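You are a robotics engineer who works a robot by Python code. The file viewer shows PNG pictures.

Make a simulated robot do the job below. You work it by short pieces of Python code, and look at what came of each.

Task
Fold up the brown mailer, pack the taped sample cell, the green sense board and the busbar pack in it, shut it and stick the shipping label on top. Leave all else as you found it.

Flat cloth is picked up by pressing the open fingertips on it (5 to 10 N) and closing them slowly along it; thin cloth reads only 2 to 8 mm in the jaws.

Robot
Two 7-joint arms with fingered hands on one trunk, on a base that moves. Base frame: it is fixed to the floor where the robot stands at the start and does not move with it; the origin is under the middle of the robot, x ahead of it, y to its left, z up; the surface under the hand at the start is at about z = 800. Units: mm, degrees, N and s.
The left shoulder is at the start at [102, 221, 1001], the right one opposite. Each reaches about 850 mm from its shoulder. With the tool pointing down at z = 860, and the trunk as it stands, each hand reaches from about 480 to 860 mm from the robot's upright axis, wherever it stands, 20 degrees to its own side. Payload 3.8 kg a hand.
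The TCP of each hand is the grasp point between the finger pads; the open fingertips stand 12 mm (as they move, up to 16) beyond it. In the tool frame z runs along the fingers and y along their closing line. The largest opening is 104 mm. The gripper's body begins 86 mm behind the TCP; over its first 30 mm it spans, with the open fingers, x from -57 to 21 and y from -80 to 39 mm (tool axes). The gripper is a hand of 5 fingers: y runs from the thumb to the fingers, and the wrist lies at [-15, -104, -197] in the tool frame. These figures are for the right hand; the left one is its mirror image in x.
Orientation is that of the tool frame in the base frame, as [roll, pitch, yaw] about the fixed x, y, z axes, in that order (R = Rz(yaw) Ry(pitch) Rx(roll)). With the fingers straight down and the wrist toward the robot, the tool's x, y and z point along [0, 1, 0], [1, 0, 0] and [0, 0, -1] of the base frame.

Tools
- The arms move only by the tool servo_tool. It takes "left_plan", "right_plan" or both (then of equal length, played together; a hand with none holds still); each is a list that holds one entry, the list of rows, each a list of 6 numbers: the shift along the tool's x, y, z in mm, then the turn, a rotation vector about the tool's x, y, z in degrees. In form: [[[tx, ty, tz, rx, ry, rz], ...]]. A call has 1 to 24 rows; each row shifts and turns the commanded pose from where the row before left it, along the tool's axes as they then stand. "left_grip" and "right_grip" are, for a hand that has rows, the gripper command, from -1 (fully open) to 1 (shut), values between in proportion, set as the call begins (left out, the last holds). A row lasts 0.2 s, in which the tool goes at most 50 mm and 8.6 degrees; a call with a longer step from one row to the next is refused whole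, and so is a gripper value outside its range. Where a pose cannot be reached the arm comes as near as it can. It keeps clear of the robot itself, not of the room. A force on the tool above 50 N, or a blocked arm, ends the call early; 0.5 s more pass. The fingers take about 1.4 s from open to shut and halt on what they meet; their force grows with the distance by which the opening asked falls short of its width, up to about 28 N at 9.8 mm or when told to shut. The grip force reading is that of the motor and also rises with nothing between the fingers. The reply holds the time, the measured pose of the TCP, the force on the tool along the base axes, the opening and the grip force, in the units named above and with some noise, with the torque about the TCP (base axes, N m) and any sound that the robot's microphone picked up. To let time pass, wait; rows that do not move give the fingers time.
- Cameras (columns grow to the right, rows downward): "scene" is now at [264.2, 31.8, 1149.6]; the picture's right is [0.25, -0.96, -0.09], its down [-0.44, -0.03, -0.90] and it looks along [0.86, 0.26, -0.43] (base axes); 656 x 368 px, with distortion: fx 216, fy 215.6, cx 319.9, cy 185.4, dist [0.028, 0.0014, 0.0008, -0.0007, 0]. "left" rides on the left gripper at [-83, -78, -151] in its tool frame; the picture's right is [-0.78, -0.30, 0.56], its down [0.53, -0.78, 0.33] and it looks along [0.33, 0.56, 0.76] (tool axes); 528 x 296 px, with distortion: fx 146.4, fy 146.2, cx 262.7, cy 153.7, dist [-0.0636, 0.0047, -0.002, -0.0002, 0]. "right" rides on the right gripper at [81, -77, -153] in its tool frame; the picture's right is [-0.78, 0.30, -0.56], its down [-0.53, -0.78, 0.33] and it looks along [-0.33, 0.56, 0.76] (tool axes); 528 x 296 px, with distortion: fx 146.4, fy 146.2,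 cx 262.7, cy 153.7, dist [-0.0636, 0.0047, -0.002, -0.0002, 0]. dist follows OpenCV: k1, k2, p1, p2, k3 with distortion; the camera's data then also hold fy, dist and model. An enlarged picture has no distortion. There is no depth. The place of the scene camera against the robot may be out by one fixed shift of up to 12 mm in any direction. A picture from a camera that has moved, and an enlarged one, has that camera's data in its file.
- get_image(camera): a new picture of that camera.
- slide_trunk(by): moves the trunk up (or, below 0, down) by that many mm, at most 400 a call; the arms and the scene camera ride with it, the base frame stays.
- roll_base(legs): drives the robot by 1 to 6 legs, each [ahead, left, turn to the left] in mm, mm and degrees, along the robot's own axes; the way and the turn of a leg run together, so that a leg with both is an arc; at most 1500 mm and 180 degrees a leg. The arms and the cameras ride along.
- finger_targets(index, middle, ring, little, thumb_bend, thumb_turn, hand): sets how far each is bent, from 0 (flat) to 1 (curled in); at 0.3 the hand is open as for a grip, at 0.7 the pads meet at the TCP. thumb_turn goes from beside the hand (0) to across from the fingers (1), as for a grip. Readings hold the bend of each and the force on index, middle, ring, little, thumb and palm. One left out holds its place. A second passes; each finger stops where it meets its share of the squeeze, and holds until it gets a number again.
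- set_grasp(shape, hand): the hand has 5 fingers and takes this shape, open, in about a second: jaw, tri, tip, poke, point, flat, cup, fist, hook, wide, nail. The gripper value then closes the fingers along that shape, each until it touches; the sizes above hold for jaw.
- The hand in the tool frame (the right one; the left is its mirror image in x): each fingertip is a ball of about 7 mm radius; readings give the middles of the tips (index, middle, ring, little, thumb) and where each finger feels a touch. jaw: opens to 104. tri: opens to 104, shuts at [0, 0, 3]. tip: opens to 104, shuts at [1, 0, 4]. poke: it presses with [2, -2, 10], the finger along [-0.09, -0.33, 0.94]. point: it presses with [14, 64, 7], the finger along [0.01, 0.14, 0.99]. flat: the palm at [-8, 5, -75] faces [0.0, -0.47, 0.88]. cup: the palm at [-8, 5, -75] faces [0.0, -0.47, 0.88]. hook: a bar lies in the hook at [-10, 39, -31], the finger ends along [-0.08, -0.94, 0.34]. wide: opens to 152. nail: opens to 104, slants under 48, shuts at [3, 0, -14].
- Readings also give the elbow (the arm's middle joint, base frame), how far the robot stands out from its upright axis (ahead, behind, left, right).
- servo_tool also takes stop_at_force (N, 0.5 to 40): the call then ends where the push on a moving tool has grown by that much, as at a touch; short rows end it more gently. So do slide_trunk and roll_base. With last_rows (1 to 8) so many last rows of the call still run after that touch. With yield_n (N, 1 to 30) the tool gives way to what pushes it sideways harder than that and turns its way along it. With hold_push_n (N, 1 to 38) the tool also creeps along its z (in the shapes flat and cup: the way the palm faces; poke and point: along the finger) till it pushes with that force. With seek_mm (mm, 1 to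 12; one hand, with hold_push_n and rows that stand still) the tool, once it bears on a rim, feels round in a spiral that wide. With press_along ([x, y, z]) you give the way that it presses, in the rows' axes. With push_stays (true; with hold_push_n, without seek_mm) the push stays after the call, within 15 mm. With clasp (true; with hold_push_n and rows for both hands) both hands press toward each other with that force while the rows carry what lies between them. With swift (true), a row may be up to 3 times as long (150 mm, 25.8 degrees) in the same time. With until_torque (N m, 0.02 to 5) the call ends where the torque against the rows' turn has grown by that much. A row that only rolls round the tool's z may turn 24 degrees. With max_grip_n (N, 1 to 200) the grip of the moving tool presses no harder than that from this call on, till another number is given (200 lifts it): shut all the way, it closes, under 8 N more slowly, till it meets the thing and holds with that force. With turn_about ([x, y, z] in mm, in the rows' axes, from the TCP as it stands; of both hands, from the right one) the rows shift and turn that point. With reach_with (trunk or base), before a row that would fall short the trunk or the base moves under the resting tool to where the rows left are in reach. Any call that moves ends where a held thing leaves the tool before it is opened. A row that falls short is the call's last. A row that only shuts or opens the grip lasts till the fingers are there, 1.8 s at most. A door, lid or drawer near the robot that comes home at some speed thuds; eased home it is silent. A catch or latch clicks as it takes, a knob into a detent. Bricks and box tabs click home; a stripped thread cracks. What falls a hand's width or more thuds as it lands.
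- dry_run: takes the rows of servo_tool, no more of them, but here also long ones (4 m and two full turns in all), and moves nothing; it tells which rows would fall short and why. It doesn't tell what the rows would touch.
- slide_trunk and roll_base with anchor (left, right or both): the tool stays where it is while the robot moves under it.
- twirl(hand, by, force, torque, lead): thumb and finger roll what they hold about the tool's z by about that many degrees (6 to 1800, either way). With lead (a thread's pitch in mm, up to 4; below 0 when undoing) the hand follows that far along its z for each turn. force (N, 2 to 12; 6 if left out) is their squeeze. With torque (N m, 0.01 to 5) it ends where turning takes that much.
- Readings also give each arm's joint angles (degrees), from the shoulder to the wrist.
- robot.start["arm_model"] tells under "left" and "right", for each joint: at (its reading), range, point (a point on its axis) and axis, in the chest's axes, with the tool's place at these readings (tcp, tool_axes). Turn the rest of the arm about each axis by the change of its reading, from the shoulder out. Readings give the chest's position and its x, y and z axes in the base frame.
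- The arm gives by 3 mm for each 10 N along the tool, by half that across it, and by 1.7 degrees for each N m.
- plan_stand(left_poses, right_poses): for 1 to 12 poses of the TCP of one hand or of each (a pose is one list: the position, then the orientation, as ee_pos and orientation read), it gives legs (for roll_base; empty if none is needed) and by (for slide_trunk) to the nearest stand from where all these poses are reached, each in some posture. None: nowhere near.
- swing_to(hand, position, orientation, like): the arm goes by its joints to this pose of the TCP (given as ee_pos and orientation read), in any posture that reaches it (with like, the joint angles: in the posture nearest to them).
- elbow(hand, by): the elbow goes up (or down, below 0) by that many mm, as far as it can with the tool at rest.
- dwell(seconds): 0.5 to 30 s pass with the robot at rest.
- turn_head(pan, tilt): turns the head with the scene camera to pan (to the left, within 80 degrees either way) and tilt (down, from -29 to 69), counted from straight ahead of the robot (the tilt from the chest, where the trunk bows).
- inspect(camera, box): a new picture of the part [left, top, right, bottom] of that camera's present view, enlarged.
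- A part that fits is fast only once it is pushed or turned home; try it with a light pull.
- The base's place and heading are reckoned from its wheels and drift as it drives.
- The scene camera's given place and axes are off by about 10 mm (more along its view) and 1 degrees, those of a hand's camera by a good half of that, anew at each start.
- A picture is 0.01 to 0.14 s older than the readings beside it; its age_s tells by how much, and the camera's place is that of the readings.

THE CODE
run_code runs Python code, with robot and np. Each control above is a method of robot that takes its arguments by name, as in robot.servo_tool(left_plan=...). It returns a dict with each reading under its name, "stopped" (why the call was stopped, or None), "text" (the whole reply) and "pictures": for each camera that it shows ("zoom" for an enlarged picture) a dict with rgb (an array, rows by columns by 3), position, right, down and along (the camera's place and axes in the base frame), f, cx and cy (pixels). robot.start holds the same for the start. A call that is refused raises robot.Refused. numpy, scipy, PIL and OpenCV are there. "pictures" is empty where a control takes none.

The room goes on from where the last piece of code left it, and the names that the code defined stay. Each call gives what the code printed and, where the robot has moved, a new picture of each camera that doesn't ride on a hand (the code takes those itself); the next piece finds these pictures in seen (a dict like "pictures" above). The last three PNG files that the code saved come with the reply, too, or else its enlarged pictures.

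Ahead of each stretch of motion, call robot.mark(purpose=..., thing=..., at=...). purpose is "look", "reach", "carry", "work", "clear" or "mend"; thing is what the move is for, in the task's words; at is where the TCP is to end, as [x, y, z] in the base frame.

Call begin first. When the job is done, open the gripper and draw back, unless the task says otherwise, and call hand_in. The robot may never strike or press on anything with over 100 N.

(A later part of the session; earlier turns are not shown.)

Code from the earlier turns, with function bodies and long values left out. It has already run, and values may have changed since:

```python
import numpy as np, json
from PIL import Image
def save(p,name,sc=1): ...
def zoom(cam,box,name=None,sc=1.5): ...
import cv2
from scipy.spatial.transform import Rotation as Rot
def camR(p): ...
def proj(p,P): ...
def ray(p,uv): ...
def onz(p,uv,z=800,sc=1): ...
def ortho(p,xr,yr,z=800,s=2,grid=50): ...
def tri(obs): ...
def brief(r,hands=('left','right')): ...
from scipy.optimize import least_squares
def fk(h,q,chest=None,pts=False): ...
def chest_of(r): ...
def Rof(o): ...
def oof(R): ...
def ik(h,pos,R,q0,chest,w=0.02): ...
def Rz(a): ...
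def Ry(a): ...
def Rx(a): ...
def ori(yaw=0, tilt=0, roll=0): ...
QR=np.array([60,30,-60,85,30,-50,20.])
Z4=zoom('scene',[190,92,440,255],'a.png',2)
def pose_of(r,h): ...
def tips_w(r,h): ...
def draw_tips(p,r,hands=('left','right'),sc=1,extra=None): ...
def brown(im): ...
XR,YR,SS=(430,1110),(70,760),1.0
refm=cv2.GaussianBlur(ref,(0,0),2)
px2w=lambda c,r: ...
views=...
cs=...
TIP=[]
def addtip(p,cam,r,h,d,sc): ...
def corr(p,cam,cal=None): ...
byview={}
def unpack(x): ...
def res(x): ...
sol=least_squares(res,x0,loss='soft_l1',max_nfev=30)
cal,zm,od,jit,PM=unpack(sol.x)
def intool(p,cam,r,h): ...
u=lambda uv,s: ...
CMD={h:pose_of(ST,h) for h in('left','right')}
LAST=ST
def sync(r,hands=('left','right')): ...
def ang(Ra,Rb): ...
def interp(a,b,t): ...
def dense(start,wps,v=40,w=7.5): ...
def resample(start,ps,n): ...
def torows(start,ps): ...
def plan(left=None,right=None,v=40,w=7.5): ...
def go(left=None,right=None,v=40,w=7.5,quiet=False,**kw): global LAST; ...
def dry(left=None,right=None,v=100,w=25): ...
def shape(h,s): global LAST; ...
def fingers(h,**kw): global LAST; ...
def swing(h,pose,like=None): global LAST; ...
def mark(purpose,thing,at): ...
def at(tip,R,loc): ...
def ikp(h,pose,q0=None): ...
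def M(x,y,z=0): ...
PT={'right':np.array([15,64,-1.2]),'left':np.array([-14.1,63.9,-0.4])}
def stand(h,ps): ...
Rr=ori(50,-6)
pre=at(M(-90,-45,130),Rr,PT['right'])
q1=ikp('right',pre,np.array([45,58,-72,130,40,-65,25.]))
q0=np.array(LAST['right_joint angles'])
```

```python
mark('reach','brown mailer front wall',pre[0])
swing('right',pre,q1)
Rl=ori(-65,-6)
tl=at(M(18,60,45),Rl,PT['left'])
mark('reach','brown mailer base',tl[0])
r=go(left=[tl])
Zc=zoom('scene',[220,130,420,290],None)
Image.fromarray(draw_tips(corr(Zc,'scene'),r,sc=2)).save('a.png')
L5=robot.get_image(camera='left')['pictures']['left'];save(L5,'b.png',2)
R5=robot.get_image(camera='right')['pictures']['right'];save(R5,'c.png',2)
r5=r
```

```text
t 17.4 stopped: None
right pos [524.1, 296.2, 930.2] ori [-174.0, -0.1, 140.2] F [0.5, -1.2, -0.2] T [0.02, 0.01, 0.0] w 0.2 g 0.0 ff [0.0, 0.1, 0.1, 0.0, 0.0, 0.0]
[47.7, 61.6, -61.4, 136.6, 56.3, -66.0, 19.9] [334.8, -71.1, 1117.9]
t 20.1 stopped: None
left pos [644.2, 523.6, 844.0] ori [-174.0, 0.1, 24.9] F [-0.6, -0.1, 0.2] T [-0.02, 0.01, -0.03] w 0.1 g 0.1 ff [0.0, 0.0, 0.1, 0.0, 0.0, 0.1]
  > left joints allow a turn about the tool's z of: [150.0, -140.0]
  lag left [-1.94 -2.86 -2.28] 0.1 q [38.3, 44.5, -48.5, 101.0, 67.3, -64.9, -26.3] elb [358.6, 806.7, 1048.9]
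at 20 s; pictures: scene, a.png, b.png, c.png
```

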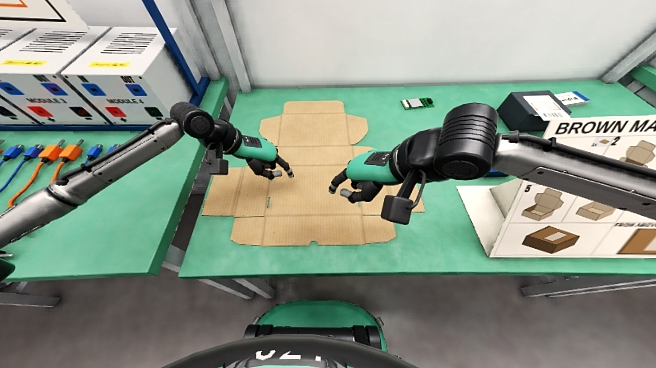

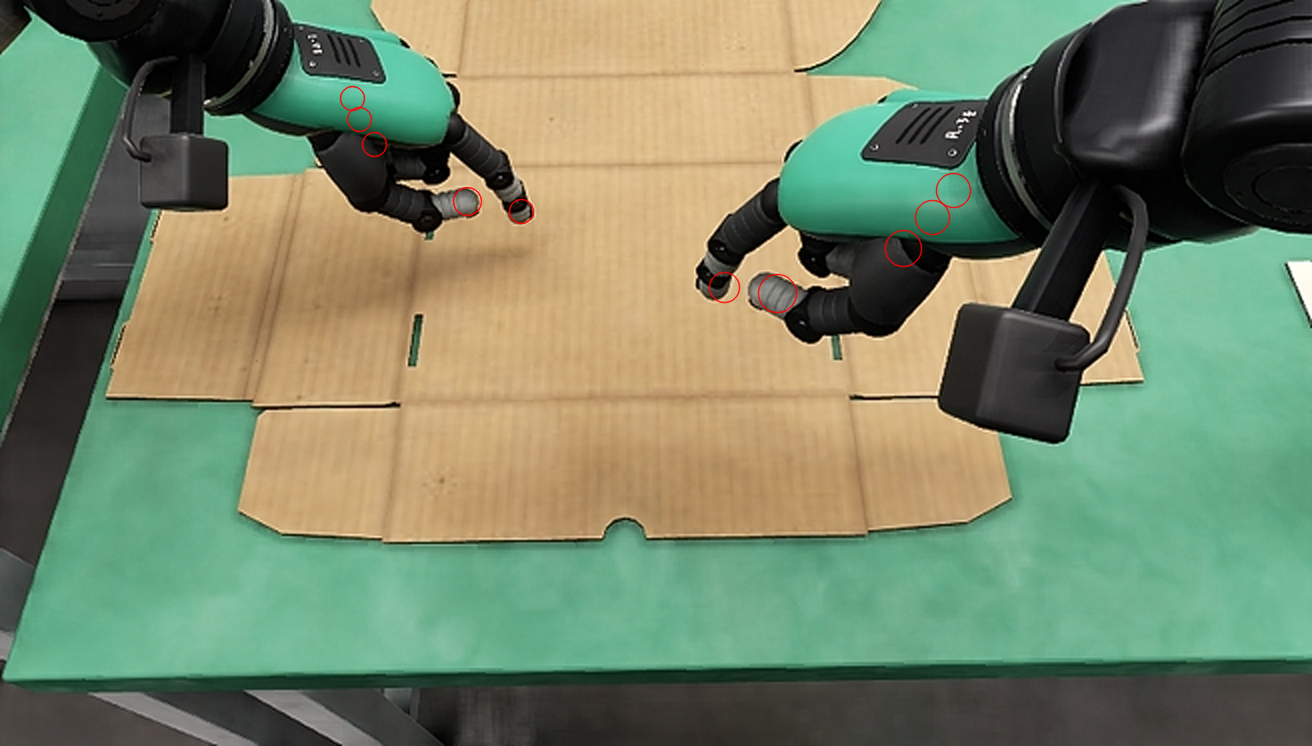

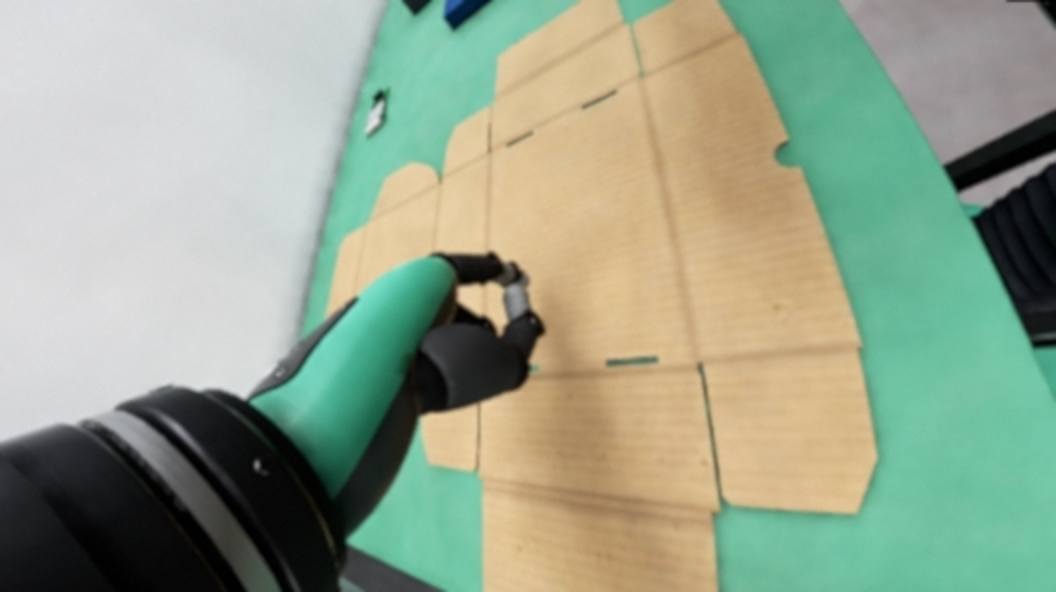

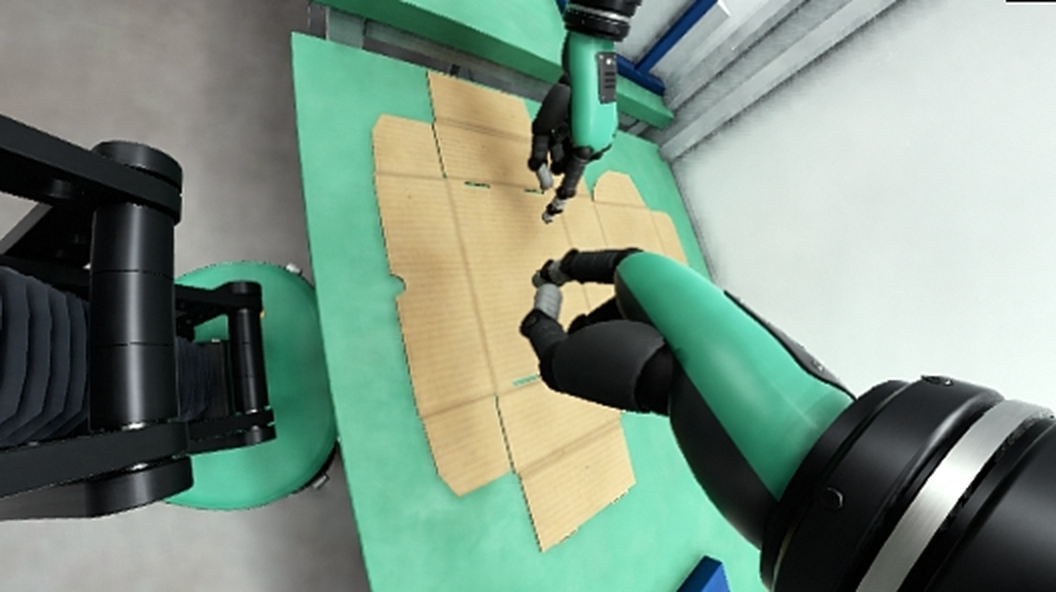

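```python
sync(LAST)
def tipw(h,r=None,i=0): return tips_w(r or LAST,h)[i]
mark('reach','brown mailer base',at(M(18,60,8),Rl,PT['left'])[0])
r=go(left=[at(M(18,60,28),Rl,PT['left'])],quiet=True)
r=go(left=[at(M(18,60,0),Rl,PT['left'])],v=4,stop_at_force=5)
print(tipw('left'),r['left_fingertips'])
```

```text
t 22.5 stopped: stopped in row 6 (left hand): the force on the tool changed by as much as was asked; the commanded pose now lies on the row's line, as far along as the tool got
left pos [648.4, 526.6, 815.0] ori [-174.3, 0.1, 25.0] F [-0.5, 0.0, 1.5] T [-0.1, -0.04, 0.02] w 0.1 g 0.1 ff [1.1, 0.0, 0.1, 0.1, 0.1, 0.0]
  > left joints allow a turn about the tool's z of: [150.0, -150.0]
  > stopped in row 6 (left hand): the force on the tool changed by as much as was asked; the commanded pose now lies on the row's line, as far along as the tool got
  lag left [0. 0. 0.] 0.0 q [36.8, 43.1, -49.3, 96.7, 66.8, -61.8, -29.6] elb [358.2, 799.1, 1045.0]
[662.34 464.02 808.98] [[-13.8, 62.9, -0.2], [10.4, -7.0, -57.8], [25.3, -10.0, -63.1], [37.5, -10.1, -67.0], [-18.3, 31.2, -27.7]]
at 22 s; pictures: scene
```

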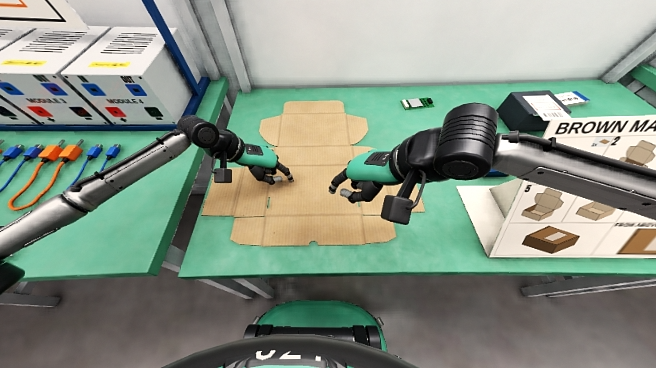

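```python
mark('work','brown mailer base',CMD['left'][0]-[0,0,4])
r=go(left=[(CMD['left'][0]-[0,0,4],CMD['left'][1])],v=2)
print(tipw('left'),r['left_fingertips'])
r6=r
za=zoom('scene',[255,150,365,212])
Image.fromarray(draw_tips(corr(za,'scene'),r,sc=2)).save('a.png')
zb=zoom('right',[245,70,305,170])
Image.fromarray(draw_tips(corr(zb,'right'),r,sc=2)).save('b.png')
print(proj(corr(za,'scene'),tips_w(r,'left')[[0,4]])*2,proj(corr(za,'scene'),tips_w(r,'right')[[0,4]])*2)
R6=robot.get_image(camera='right')['pictures']['right'];L6=robot.get_image(camera='left')['pictures']['left']
Image.fromarray(np.hstack([ortho(corr(R6,'right'),(440,900),(150,650),802.5,1.5),ortho(corr(L6,'left'),(440,900),(150,650),802.5,1.5)])).save('c.png')
```

```text
t 23.1 stopped: None
left pos [647.2, 526.9, 814.2] ori [-174.6, 0.3, 25.0] F [-1.4, 0.7, 4.8] T [-0.32, -0.09, -0.07] w 0.1 g 0.1 ff [5.1, 0.0, 0.0, 0.0, 0.1, 0.1]
  > left joints allow a turn about the tool's z of: [150.0, -150.0]
  lag left [-1.2  0.3  3.2] 0.4 q [36.5, 43.2, -49.1, 96.4, 67.3, -61.2, -30.3] elb [357.4, 799.1, 1041.6]
[660.32 463.2  808.9 ] [[-15.0, 63.5, -0.6], [10.4, -7.0, -57.8], [25.3, -10.0, -63.1], [37.5, -10.1, -67.0], [-18.3, 31.2, -27.7]]
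[[436.6  365.12]
 [300.34 344.52]] [[ 939.3   495.9 ]
 [1074.61  510.16]]
at 23 s; pictures: scene, a.png, b.png, c.png
```

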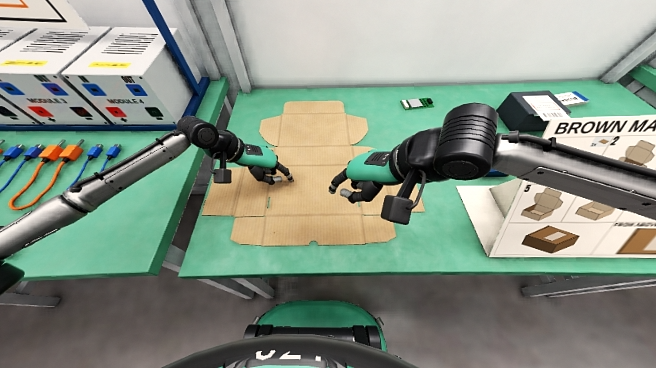

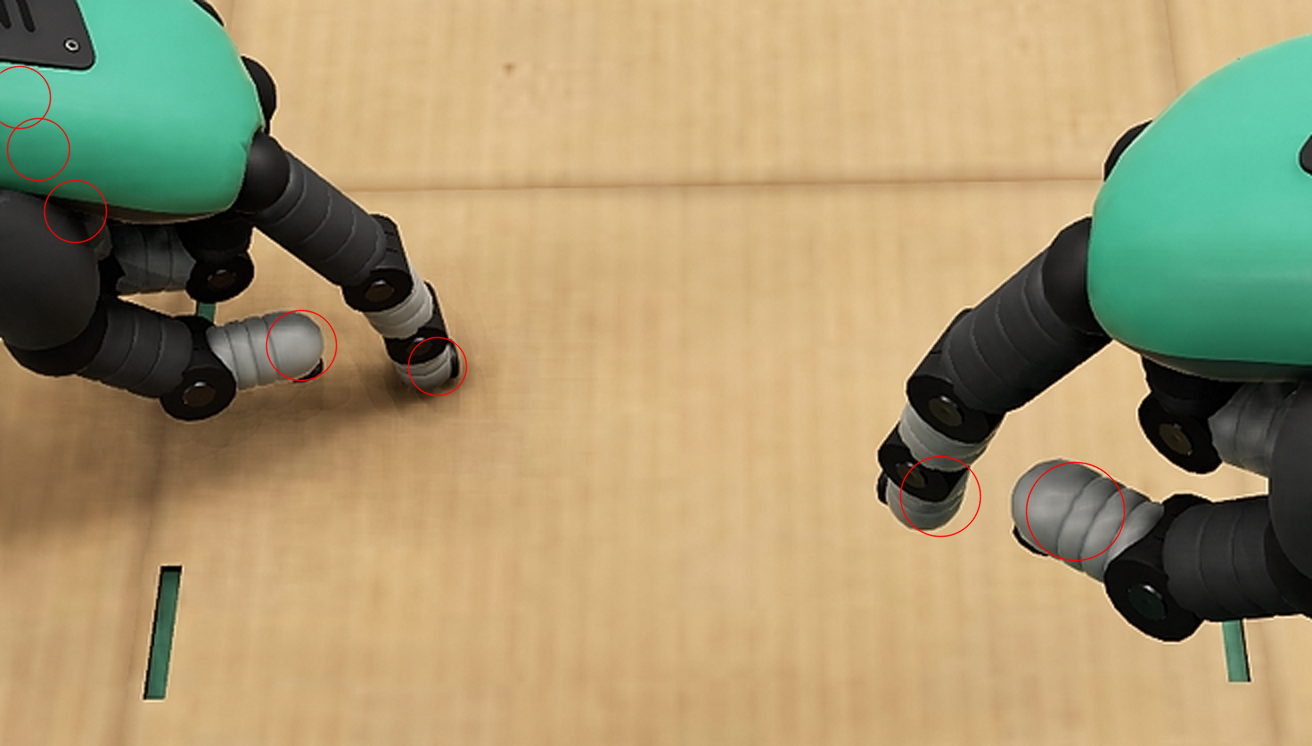

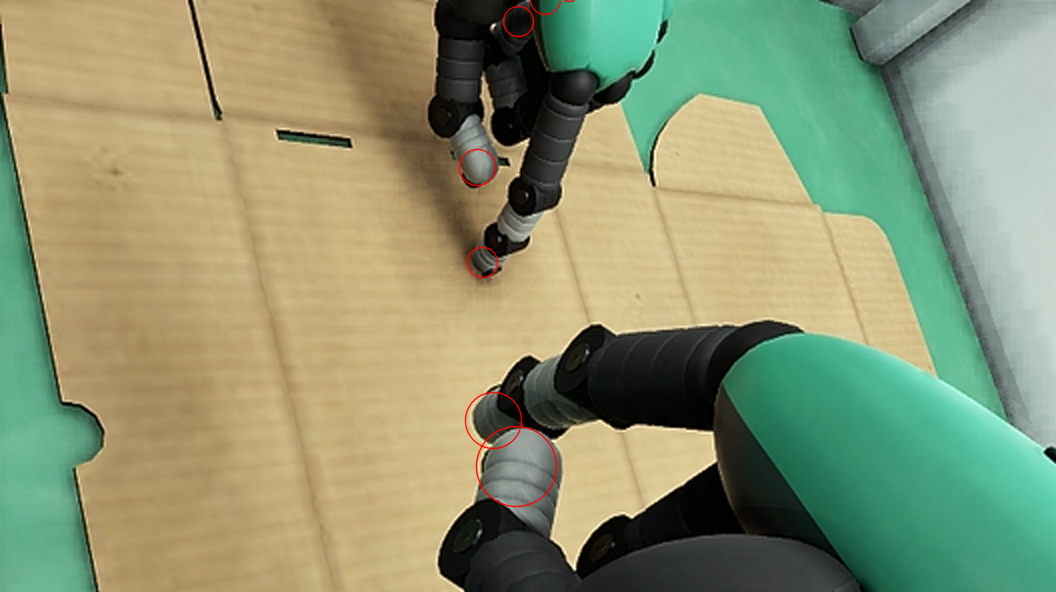

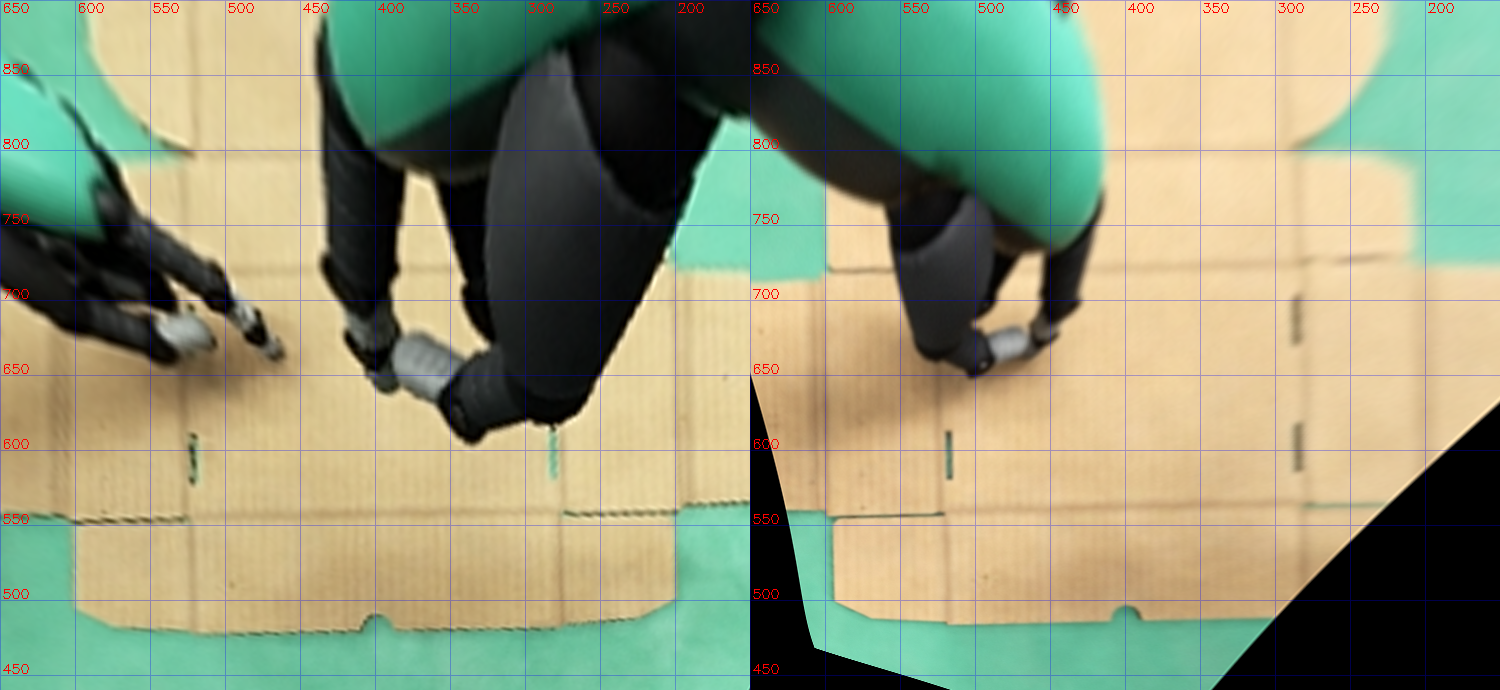

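```python
def addview(k,p,cam,sd=1):
    pc=corr(p,cam);o=ortho(pc,XR,YR,802.5,SS,0);b_=cv2.GaussianBlur(brown(o),(0,0),1.5)
    f=o.astype(float);good=((f.sum(-1)>250)&((f.max(-1)-f.min(-1))>28)).astype(np.uint8)
    H,_=cv2.findHomography(np.float32(cs),np.float32(np.c_[(YR[1]-PM[:,1])*SS,(XR[1]-PM[:,0])*SS]))
    wb=cv2.warpPerspective(b_,H,b_.shape[::-1],flags=cv2.INTER_LINEAR|cv2.WARP_INVERSE_MAP);wg=cv2.warpPerspective(good,H,b_.shape[::-1],flags=cv2.INTER_NEAREST|cv2.WARP_INVERSE_MAP)
    W=16;Sr=14;pad=60;wbp=np.pad(wb,pad);rp=np.pad(refm,pad);wgp=np.pad(wg,pad);L=[]
    for i,(c,r_) in enumerate(cs):
        T=rp[r_+pad-W:r_+pad+W+1,c+pad-W:c+pad+W+1];Sx=wbp[r_+pad-W-Sr:r_+pad+W+Sr+1,c+pad-W-Sr:c+pad+W+Sr+1]
        m=cv2.matchTemplate(Sx,T,cv2.TM_CCOEFF_NORMED);_,mx,_,(a,b)=cv2.minMaxLoc(m)
        if mx<0.96 or a in(0,2*Sr) or b in(0,2*Sr): continue
        if wgp[r_+pad+b-Sr-W:r_+pad+b-Sr+W,c+pad+a-Sr-W:c+pad+a-Sr+W].mean()<0.93: continue
        da=0.5*(m[b,a-1]-m[b,a+1])/(m[b,a-1]-2*m[b,a]+m[b,a+1]);db=0.5*(m[b-1,a]-m[b+1,a])/(m[b-1,a]-2*m[b,a]+m[b+1,a])
        q=cv2.perspectiveTransform(np.float32([[[c+a+da-Sr,r_+b+db-Sr]]]),H)[0,0]
        L.append((i,proj(pc,np.r_[px2w(q[0],q[1]),802.5])))
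    views[k]=(p,cam,sd);byview[k]=L;print(k,len(L))
addview('R6',R6,'right');addview('L6',L6,'left');addview('Zc',Zc,'scene')
addtip(za,'scene',r6,'left',{0:(428,365),4:(289,345)},2);addtip(za,'scene',r6,'right',{0:(926,492),4:(1061,509)},2)
addtip(zb,'right',r6,'left',{0:(487,262),4:(479,166)},2);addtip(zb,'right',r6,'right',{0:(499,418),4:(522,468)},2)
ZPRIOR=[802,0.8]
x0=np.r_[sol.x[:25],np.zeros(6*len(views)),PM.ravel()]
sol=least_squares(res,x0,loss='soft_l1',max_nfev=30)
cal,zm,od,jit,PM=unpack(sol.x)
print(cal,zm,od,np.sqrt(np.mean(sol.fun**2)));CAL={k:v.copy() for k,v in cal.items()}
for p,cam,T,uv in TIP:
    q=corr(p,cam);print(cam,(proj(q,T)-uv)/(p['f']/np.linalg.norm(T-q['position'])),end=';')
print(dict(zip(views,np.round(jit,2))))
Image.fromarray(ortho(corr(Z4,'scene'),(440,1060),(80,720),z=zm,s=2)).save('a.png')
```

```text
R6 16
L6 12
Zc 10
{'scene': array([ 0.9 ,  0.46,  0.13, 18.25,  2.28, 14.55,  5.88,  0.72, -3.37]), 'left': array([ 0.33, -0.5 , -0.04, -9.6 , -2.96,  5.73]), 'right': array([-0.51,  0.38, -0.38, -0.05,  0.31,  9.64])} 801.8061353744561 [ 1.73  1.52 -0.07] 0.6858199583859589
left [-0.47  0.45];left [-0.51 -0.64];left [-0.89 -0.94];left [-1.49 -0.15];right [-0.13  1.  ];right [-0.97 -0.73];right [0.06 0.67];right [-2.14  0.25];right [ 0.43 -1.74];scene [ 0.82 -0.77];scene [-0.95 -0.38];scene [ 0.51 -0.7 ];scene [-1.31  0.23];scene [0.33 0.43];scene [0.44 0.12];scene [1.11 0.07];scene [0.31 0.69];scene [0.03 0.2 ];right [-1.1  -0.75];right [0.17 0.14];right [-0.91  0.43];right [-0.84 -0.28];{'S0': array([-0.04,  0.11, -0.11, -0.03,  0.05, -0.02]), 'S1': array([0.11, 0.28, 0.03, 0.03, 0.04, 0.21]), 'S3': array([ 0.11, -0.01,  0.12,  0.03, -0.04, -0.02]), 'Z4': array([-0.09, -0.07, -0.  ,  0.04, -0.03,  0.  ]), 'L0': array([-0.12, -0.13, -0.06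, -0.03,  0.03,  0.04]), 'L2': array([-0.07,  0.08, -0.16,  0.01,  0.06, -0.  ]), 'ZL4': array([ 0.24, -0.16, -0.66,  0.01, -0.04, -0.02]), 'R0': array([-0., -0., -0., -0., -0., -0.]), 'R2': array([-0.  , -0.38,  0.36,  0.03, -0.04, -0.05]), 'ZR4': array([-0.16, -0.12,  0.34, -0.01,  0.  ,  0.  ]), 'R6': array([ 0.3 ,  0.02, -0.03, -0.04, -0.09,  0.  ]), 'L6': array([-0.32,  0.32,  0.28,  0.  ,  0.06, -0.  ]), 'Zc': array([ 0.06,  0.06, -0.14,  0.02, -0.  ,  0.01])}
at 23 s; pictures: a.png
```

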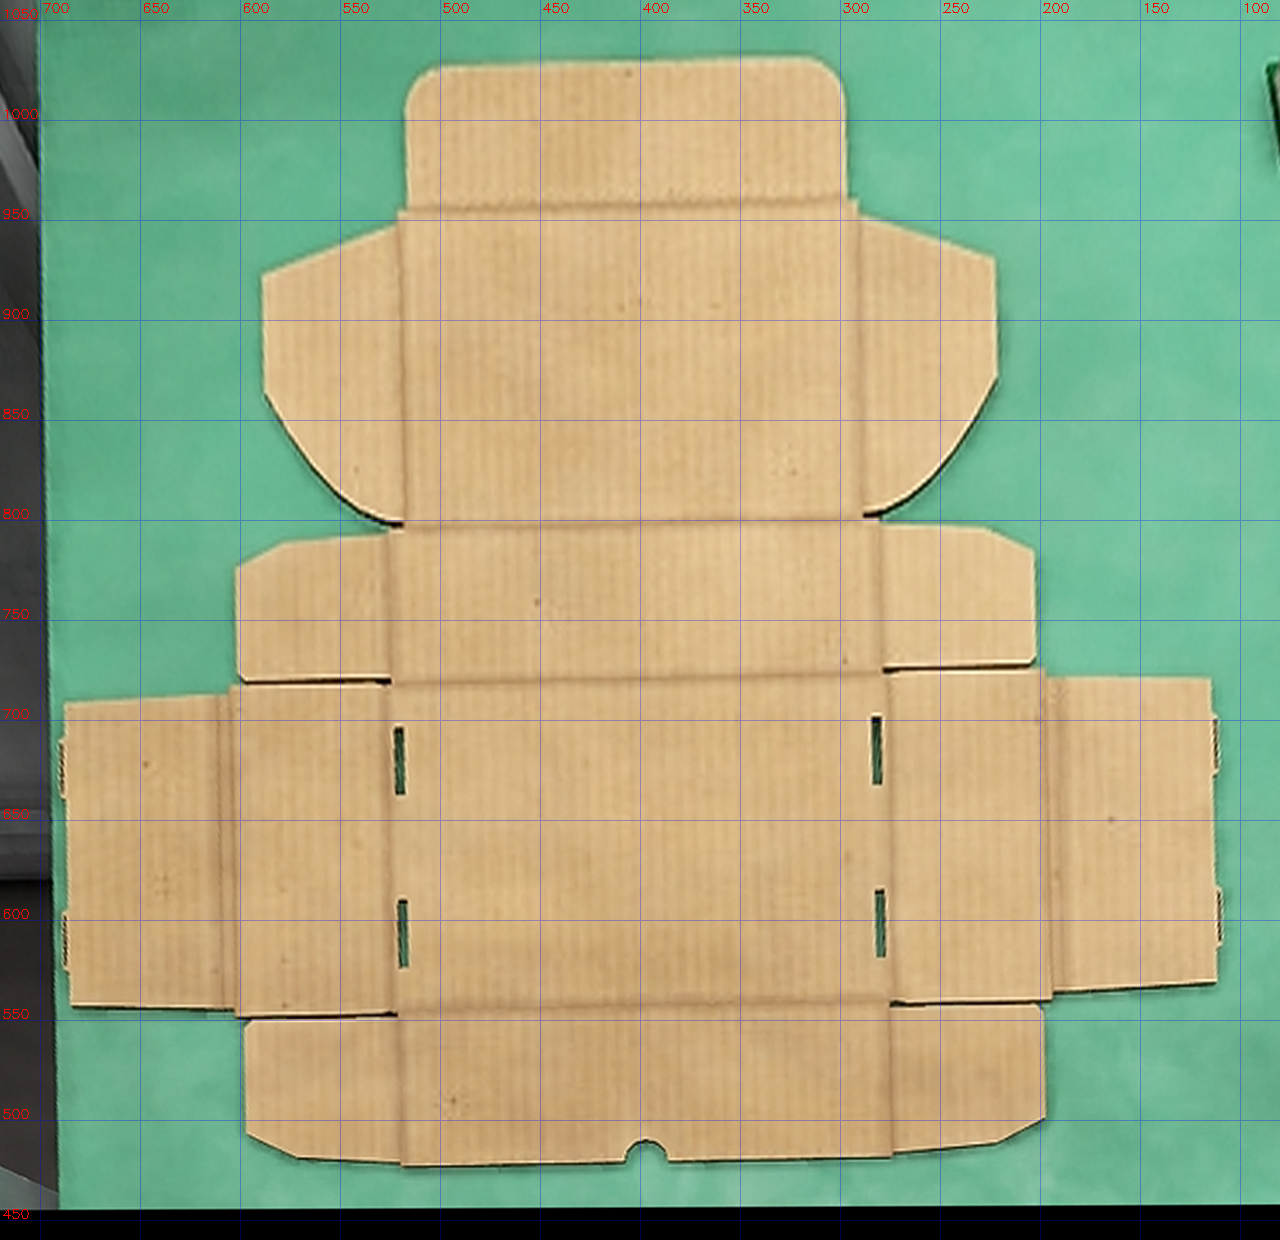

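```python
MC=np.array([638.8,400.0,0]);MYAW=1.05;ZT=799.
HD,HW,WH=82.3,124.5,77.3
def toM(P): return (np.asarray(P)-MC-[0,0,ZT])@Rz(MYAW)
PT['right']=np.array(LAST['right_fingertips'][0])
e0=-(HD+WH)
mark('reach','brown mailer front wall',at(M(e0-15,-28,7),Rr,PT['right'])[0])
r=go(left=[(CMD['left'][0]-[0,0,6],CMD['left'][1])],right=[at(M(e0-5,-30,50),Rr,PT['right']),at(M(e0-15,-28,16),Rr,PT['right'])],v=25)
r=go(right=[at(M(e0-15,-28,2),Rr,PT['right'])],v=2.5,stop_at_force=2)
print(toM(tipw('right')),r['right_fingertips'][0])
```

```text
t 25.7 stopped: None
left pos [648.4, 526.2, 812.5] ori [-176.2, 0.2, 25.0] F [-3.1, 2.7, 15.1] T [-0.97, -0.19, -0.14] w 0.1 g 0.0 ff [15.1, 0.2, 0.0, 0.0, 0.0, 0.0]
right pos [436.4, 312.4, 822.5] ori [-174.1, 0.0, 140.0] F [0.2, -0.2, 0.2] T [0.02, 0.01, 0.01] w 0.2 g 0.0 ff [0.1, 0.1, 0.0, 0.0, 0.0, 0.0]
  > left joints allow a turn about the tool's z of: [150.0, -150.0]
  > right joints allow a turn about the tool's z of: [100.0, -230.0]
  lag left [ 0.  -0.4  7.5] 1.9 q [35.8, 43.3, -48.5, 96.1, 68.4, -59.9, -31.7] elb [352.8, 799.9, 1041.4]
  lag right [1.36 0.31 0.73] 0.1 q [31.0, 62.2, -74.5, 139.5, 25.3, -56.8, 30.9] elb [294.5, -75.1, 1086.2]
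t 27.5 stopped: stopped in row 6 (right hand): the force on the tool changed by as much as was asked; the commanded pose now lies on the row's line, as far along as the tool got
right pos [435.5, 314.0, 812.0] ori [-174.1, 0.0, 140.0] F [-0.2, -0.5, 0.6] T [0.04, -0.04, -0.01] w 0.2 g 0.0 ff [0.9, 0.0, 0.0, 0.0, 0.1, 0.1]
  > right joints allow a turn about the tool's z of: [100.0, -230.0]
  > stopped in row 6 (right hand): the force on the tool changed by as much as was asked; the commanded pose now lies on the row's line, as far along as the tool got
  lag right [0. 0. 0.] 0.0 q [30.1, 61.3, -75.0, 137.9, 23.9, -55.8, 30.9] elb [293.8, -68.0, 1079.7]
[-174.1   -26.09    6.34] [13.7, 62.9, 0.2]
at 28 s; pictures: scene
```

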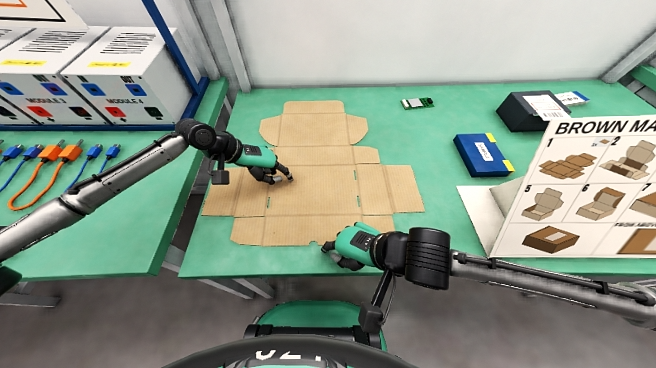

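```python
PT={'right':np.array([14.2,63.4,-0.3]),'left':np.array([-14.2,63.4,-0.3])}
def tipc(h): return toM(CMD[h][0]+CMD[h][1]@PT[h])
def tipm(h,r=None):
    p,R=pose_of(r or LAST,h);return toM(p+R@PT[h])
def dM(x,y,z): return Rz(MYAW)@np.array([x,y,z],float)
def rel(h,x,y,z): return (CMD[h][0]+dM(x,y,z),CMD[h][1])
r=go(right=[rel('right',14,0,0.3)],v=2,stop_at_force=3)
print(tipm('right'),r['right_fingertips'][0])
z=zoom('right',[215,110,325,190],'a.png',2)
```

```text
t 29.5 stopped: None
right pos [450.4, 312.6, 813.2] ori [-174.1, -0.1, 140.2] F [-2.8, -0.8, 1.5] T [0.03, 0.03, 0.13] w 95.9 g 0.1 ff [2.6, 0.0, 0.1, 0.1, 0.0, 0.0]
  > right joints allow a turn about the tool's z of: [100.0, -230.0]
  lag right [ 0.9  -1.66  0.9 ] 0.2 q [31.7, 60.4, -74.2, 136.0, 27.0, -55.5, 29.0] elb [299.5, -65.9, 1076.9]
[-159.45  -26.91    8.01] [14.2, 61.3, -0.5]
at 29 s; pictures: scene, a.png
```

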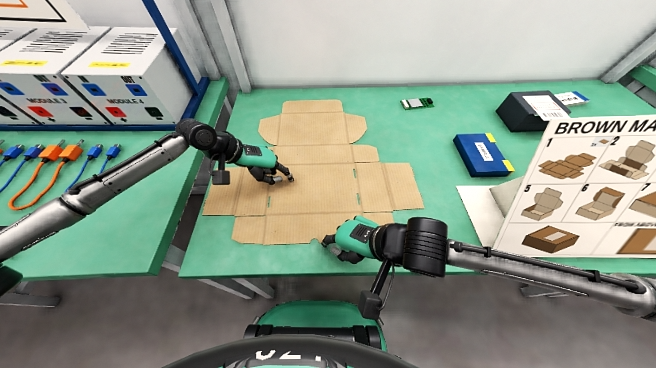

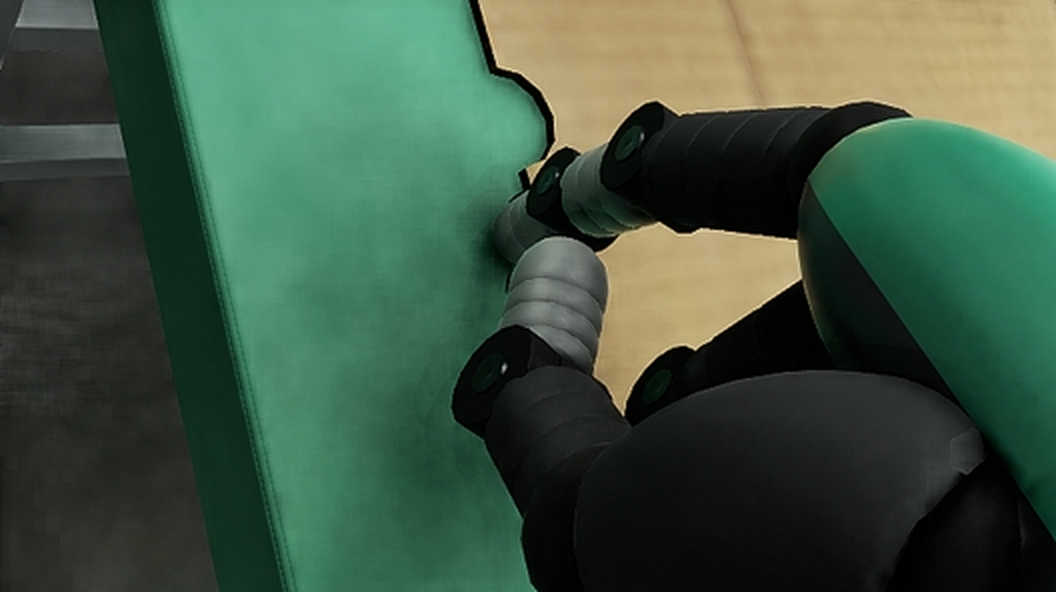

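```python
# flat outline in mailer frame (x away from robot, y left); hinge = (point, direction so that +angle lifts the panel)
XB=HD+WH; XL=XB+158.6; XT=XL+72.5
PAN={'base':(None,None,[(-HD,-HW),(HD,-HW),(HD,HW),(-HD,HW)]),
 'F':('base',((-HD,0),(0,1)),[(-HD,-122),(-HD,122),(-XB,122),(-XB,11),(-XB+8,8),(-XB+11,0),(-XB+8,-8),(-XB,-11),(-XB,-122)]),
 'B':('base',((HD,0),(0,-1)),[(HD,-122),(XB,-122),(XB,122),(HD,122)]),
 'lid':('B',((XB,0),(0,-1)),[(XB,-114),(XL,-114),(XL,114),(XB,114)]),
 'tuck':('lid',((XL,0),(0,-1)),[(XL,-109.5),(XT-18,-109.5),(XT-5,-104),(XT,-92),(XT,92),(XT-5,104),(XT-18,109.5),(XL,109.5)])}
for s,n in((1,'L'),(-1,'R')):
    PAN['eF'+n]=('F',((0,s*122),(s,0)),[(-HD-2.5,s*122),(-HD-2.5,s*196),(-HD-6,s*200),(-XB+17,s*200),(-XB+4.5,s*175),(-XB+2.5,s*122)])
    PAN['eB'+n]=('B',((0,s*122),(s,0)),[(HD+2.5,s*122),(HD+2.5,s*196),(HD+6,s*200),(XB-17,s*200),(XB-4.5,s*175),(XB-2.5,s*122)])
    PAN['A'+n]=('base',((0,s*HW),(s,0)),[(-HD-1,s*HW),(HD+1,s*HW),(HD+1,s*204),(-HD-1,s*204)])
    PAN['S'+n]=('A'+n,((0,s*204),(s,0)),[(-HD+3,s*204),(HD-3,s*204),(HD-3,s*211),(-HD+3,s*211)])
    PAN['I'+n]=('S'+n,((0,s*211),(s,0)),[(-HD+3,s*211),(HD-3,s*211),(HD-6,s*286.5),(-HD+6,s*286.5)])
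    PAN['d'+n]=('lid',((0,s*114),(s,0)),[(XB+2,s*114),(XB+6,s*130),(XB+18,s*148),(XB+38,s*166),(XB+69,s*183),(XB+128,s*183),(XL-6,s*114)])
SLOTS=[[(a,s*119),(b,s*119)] for s in(1,-1) for a,b in((-60,-26),(26,60))]
ANG={k:0. for k in PAN}
HZ=1.5
def xf(k,A):
    par,h,_=PAN[k]
    if par is None: return np.eye(3),np.zeros(3)
    R,t=xf(par,A);p=np.array([*h[0],HZ]);Ri=Rot.from_rotvec(np.array([*h[1],0.])*np.radians(A[k])).as_matrix()
    return R@Ri,t+R@(p-Ri@p)
def ppt(k,xy,A=None,z=3,pose=None):
    R,t=xf(k,A or ANG);P=np.c_[np.atleast_2d(np.array(xy,float)),np.full(len(np.atleast_2d(xy)),z)]@R.T+t
    x,y,a=pose if pose is not None else (MC[0],MC[1],MYAW)
    return P@Rz(a).T+[x,y,ZT]
def overlay(p,cam,name,A=None,sc=2,tips=True):
    q=corr(p,cam);im=draw_tips(q,LAST,sc=sc) if tips else cv2.resize(p['rgb'],None,fx=sc,fy=sc,interpolation=cv2.INTER_CUBIC)
    for k,pl in [(k,PAN[k][2]) for k in PAN]+[('base',s) for s in SLOTS]:
        uv=(proj(q,ppt(k,pl,A))+.5)*sc-.5
        if abs(uv).max()<6000: cv2.polylines(im,[np.int32(uv*8)],True,(0,0,255),1,cv2.LINE_AA,3)
    Image.fromarray(im).save(name)
def fit(obs,free=(),pose=True,apply=True,show=True):
    # obs: (picture,cam,scale,panel,(x,y),(u,v))
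    global MC,MYAW
    def un(x):
        A=dict(ANG);A.update(zip(free,x[3:]));return A,(x[:3] if pose else x0[:3])
    def f(x):
        A,ps=un(x);o=[]
        for p,cam,sc,k,xy,uv in obs:
            q=corr(p,cam);P=ppt(k,xy,A,pose=ps)[0];o.append((proj(q,P)-u(uv,sc))*np.linalg.norm(P-q['position'])/q['f'])
        return np.r_[np.concatenate(o),(x-x0)*0.003]
    x0=np.r_[MC[:2],MYAW,[ANG[k] for k in free]];s=least_squares(f,x0,loss='soft_l1');A,ps=un(s.x)
    if show: print('pose',np.round(ps,1),{k:round(A[k],1) for k in free},'res',np.round(s.fun[:2*len(obs)],1))
    if apply: ANG.update(A);MC=np.array([ps[0],ps[1],0]);MYAW=ps[2]
def view(box=[190,92,440,255],name='a.png',ov='b.png'):
    z=zoom('scene',box,name,2)
    if ov: overlay(z,'scene',ov)
    return z
z=view()
```

```text
at 29 s; pictures: a.png, b.png
```

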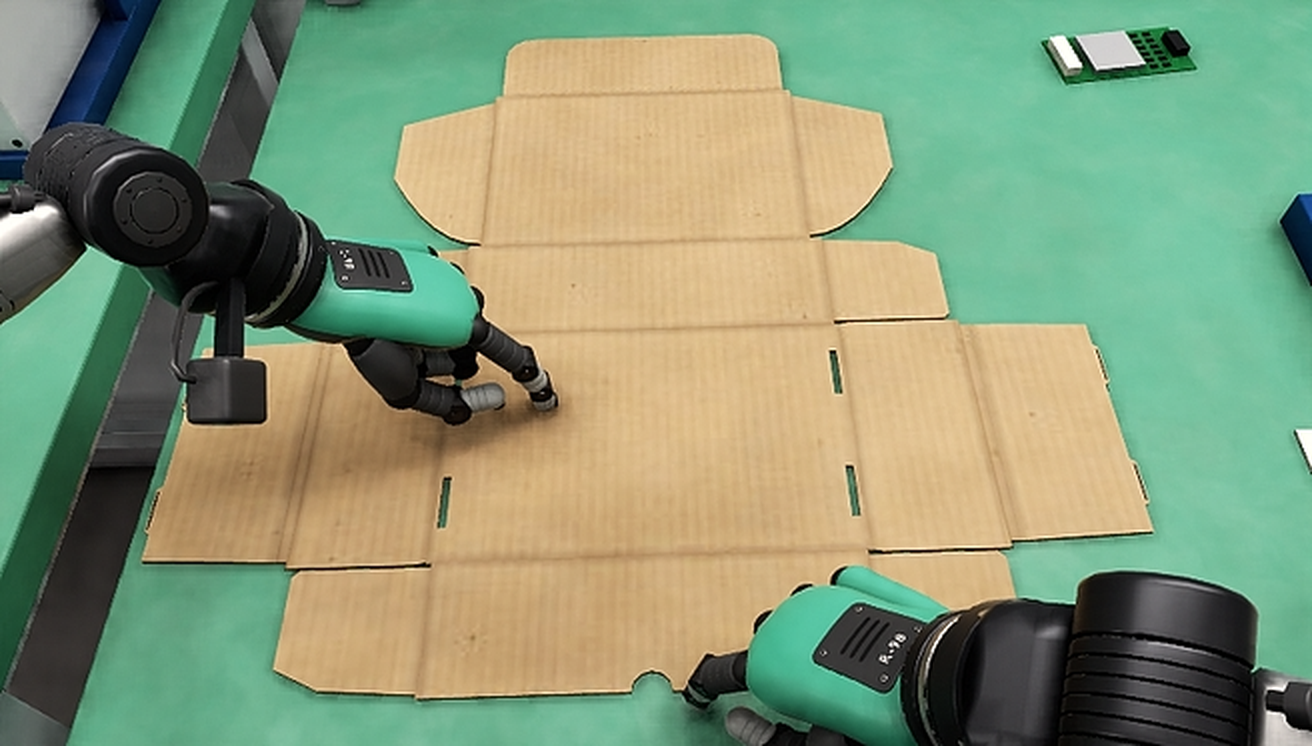

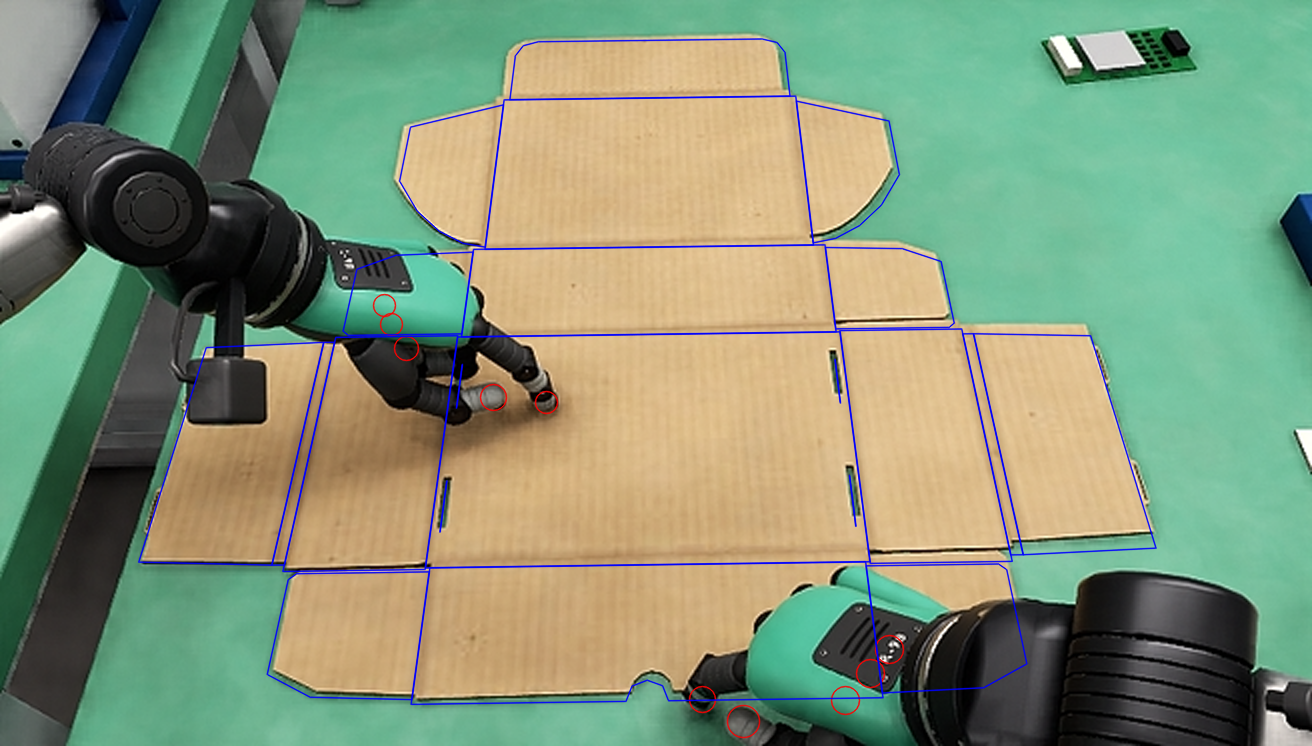

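```python
S=lambda z,*o:[(z,'scene',2)+x for x in o]
fit(S(z,('IR',(-76.3,-286.5),(1152,532)),('IR',(76.3,-286.5),(1086,324)),('IL',(-76.3,286.5),(143,561)),('F',(-XB,122),(416,698)),('dR',(XB+128,-183),(882,112)),('dL',(XB+128,183),(404,126))))
t0=tipc('right');print(t0,tipm('right'))
off=t0-np.array([-XB,t0[1],1.5])
def arcF(th,R=WH): return np.array([-HD-R*np.cos(np.radians(th)),t0[1],1.5+R*np.sin(np.radians(th))])
wp=[at(M(*(arcF(th,WH-min(1.5,th*0.3))+off)),Rr,PT['right']) for th in(2,4,7,10,14,18,22,26,30)]
mark('work','brown mailer front wall',wp[-1][0])
r=go(right=wp)
print(tipm('right'),r['right_fingertips'][0],r['left_contact_force'])
z=view(ov=None);zoom('right',[170,90,360,220],'b.png',2);
```

```text
pose [643.9 399.8   2. ] {} res [ 0.9  0.1 -0.6 -0.3 -1.1  0.   0.7 -0.  -0.5  1.4  0.6 -0.8]
[-165.6   -22.34    7.08] [-164.96  -23.9     8.01]
t 32.3 stopped: None
right pos [461.0, 313.5, 852.1] ori [-174.1, 0.0, 140.0] F [0.5, -0.6, 0.1] T [-0.03, 0.0, -0.02] w 95.9 g 0.1 ff [0.0, 0.0, 0.0, 0.0, 0.0, 0.0]
  > right joints allow a turn about the tool's z of: [70.0, -220.0]
  lag right [-0.15 -1.17  1.79] 0.1 q [35.5, 61.2, -70.9, 139.8, 33.6, -60.2, 28.3] elb [310.2, -70.4, 1085.4]
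[-154.13  -23.49   46.88] [14.1, 63.4, -0.6] [0.5, -0.7, 1.7]
at 32 s; pictures: scene, a.png, b.png
```

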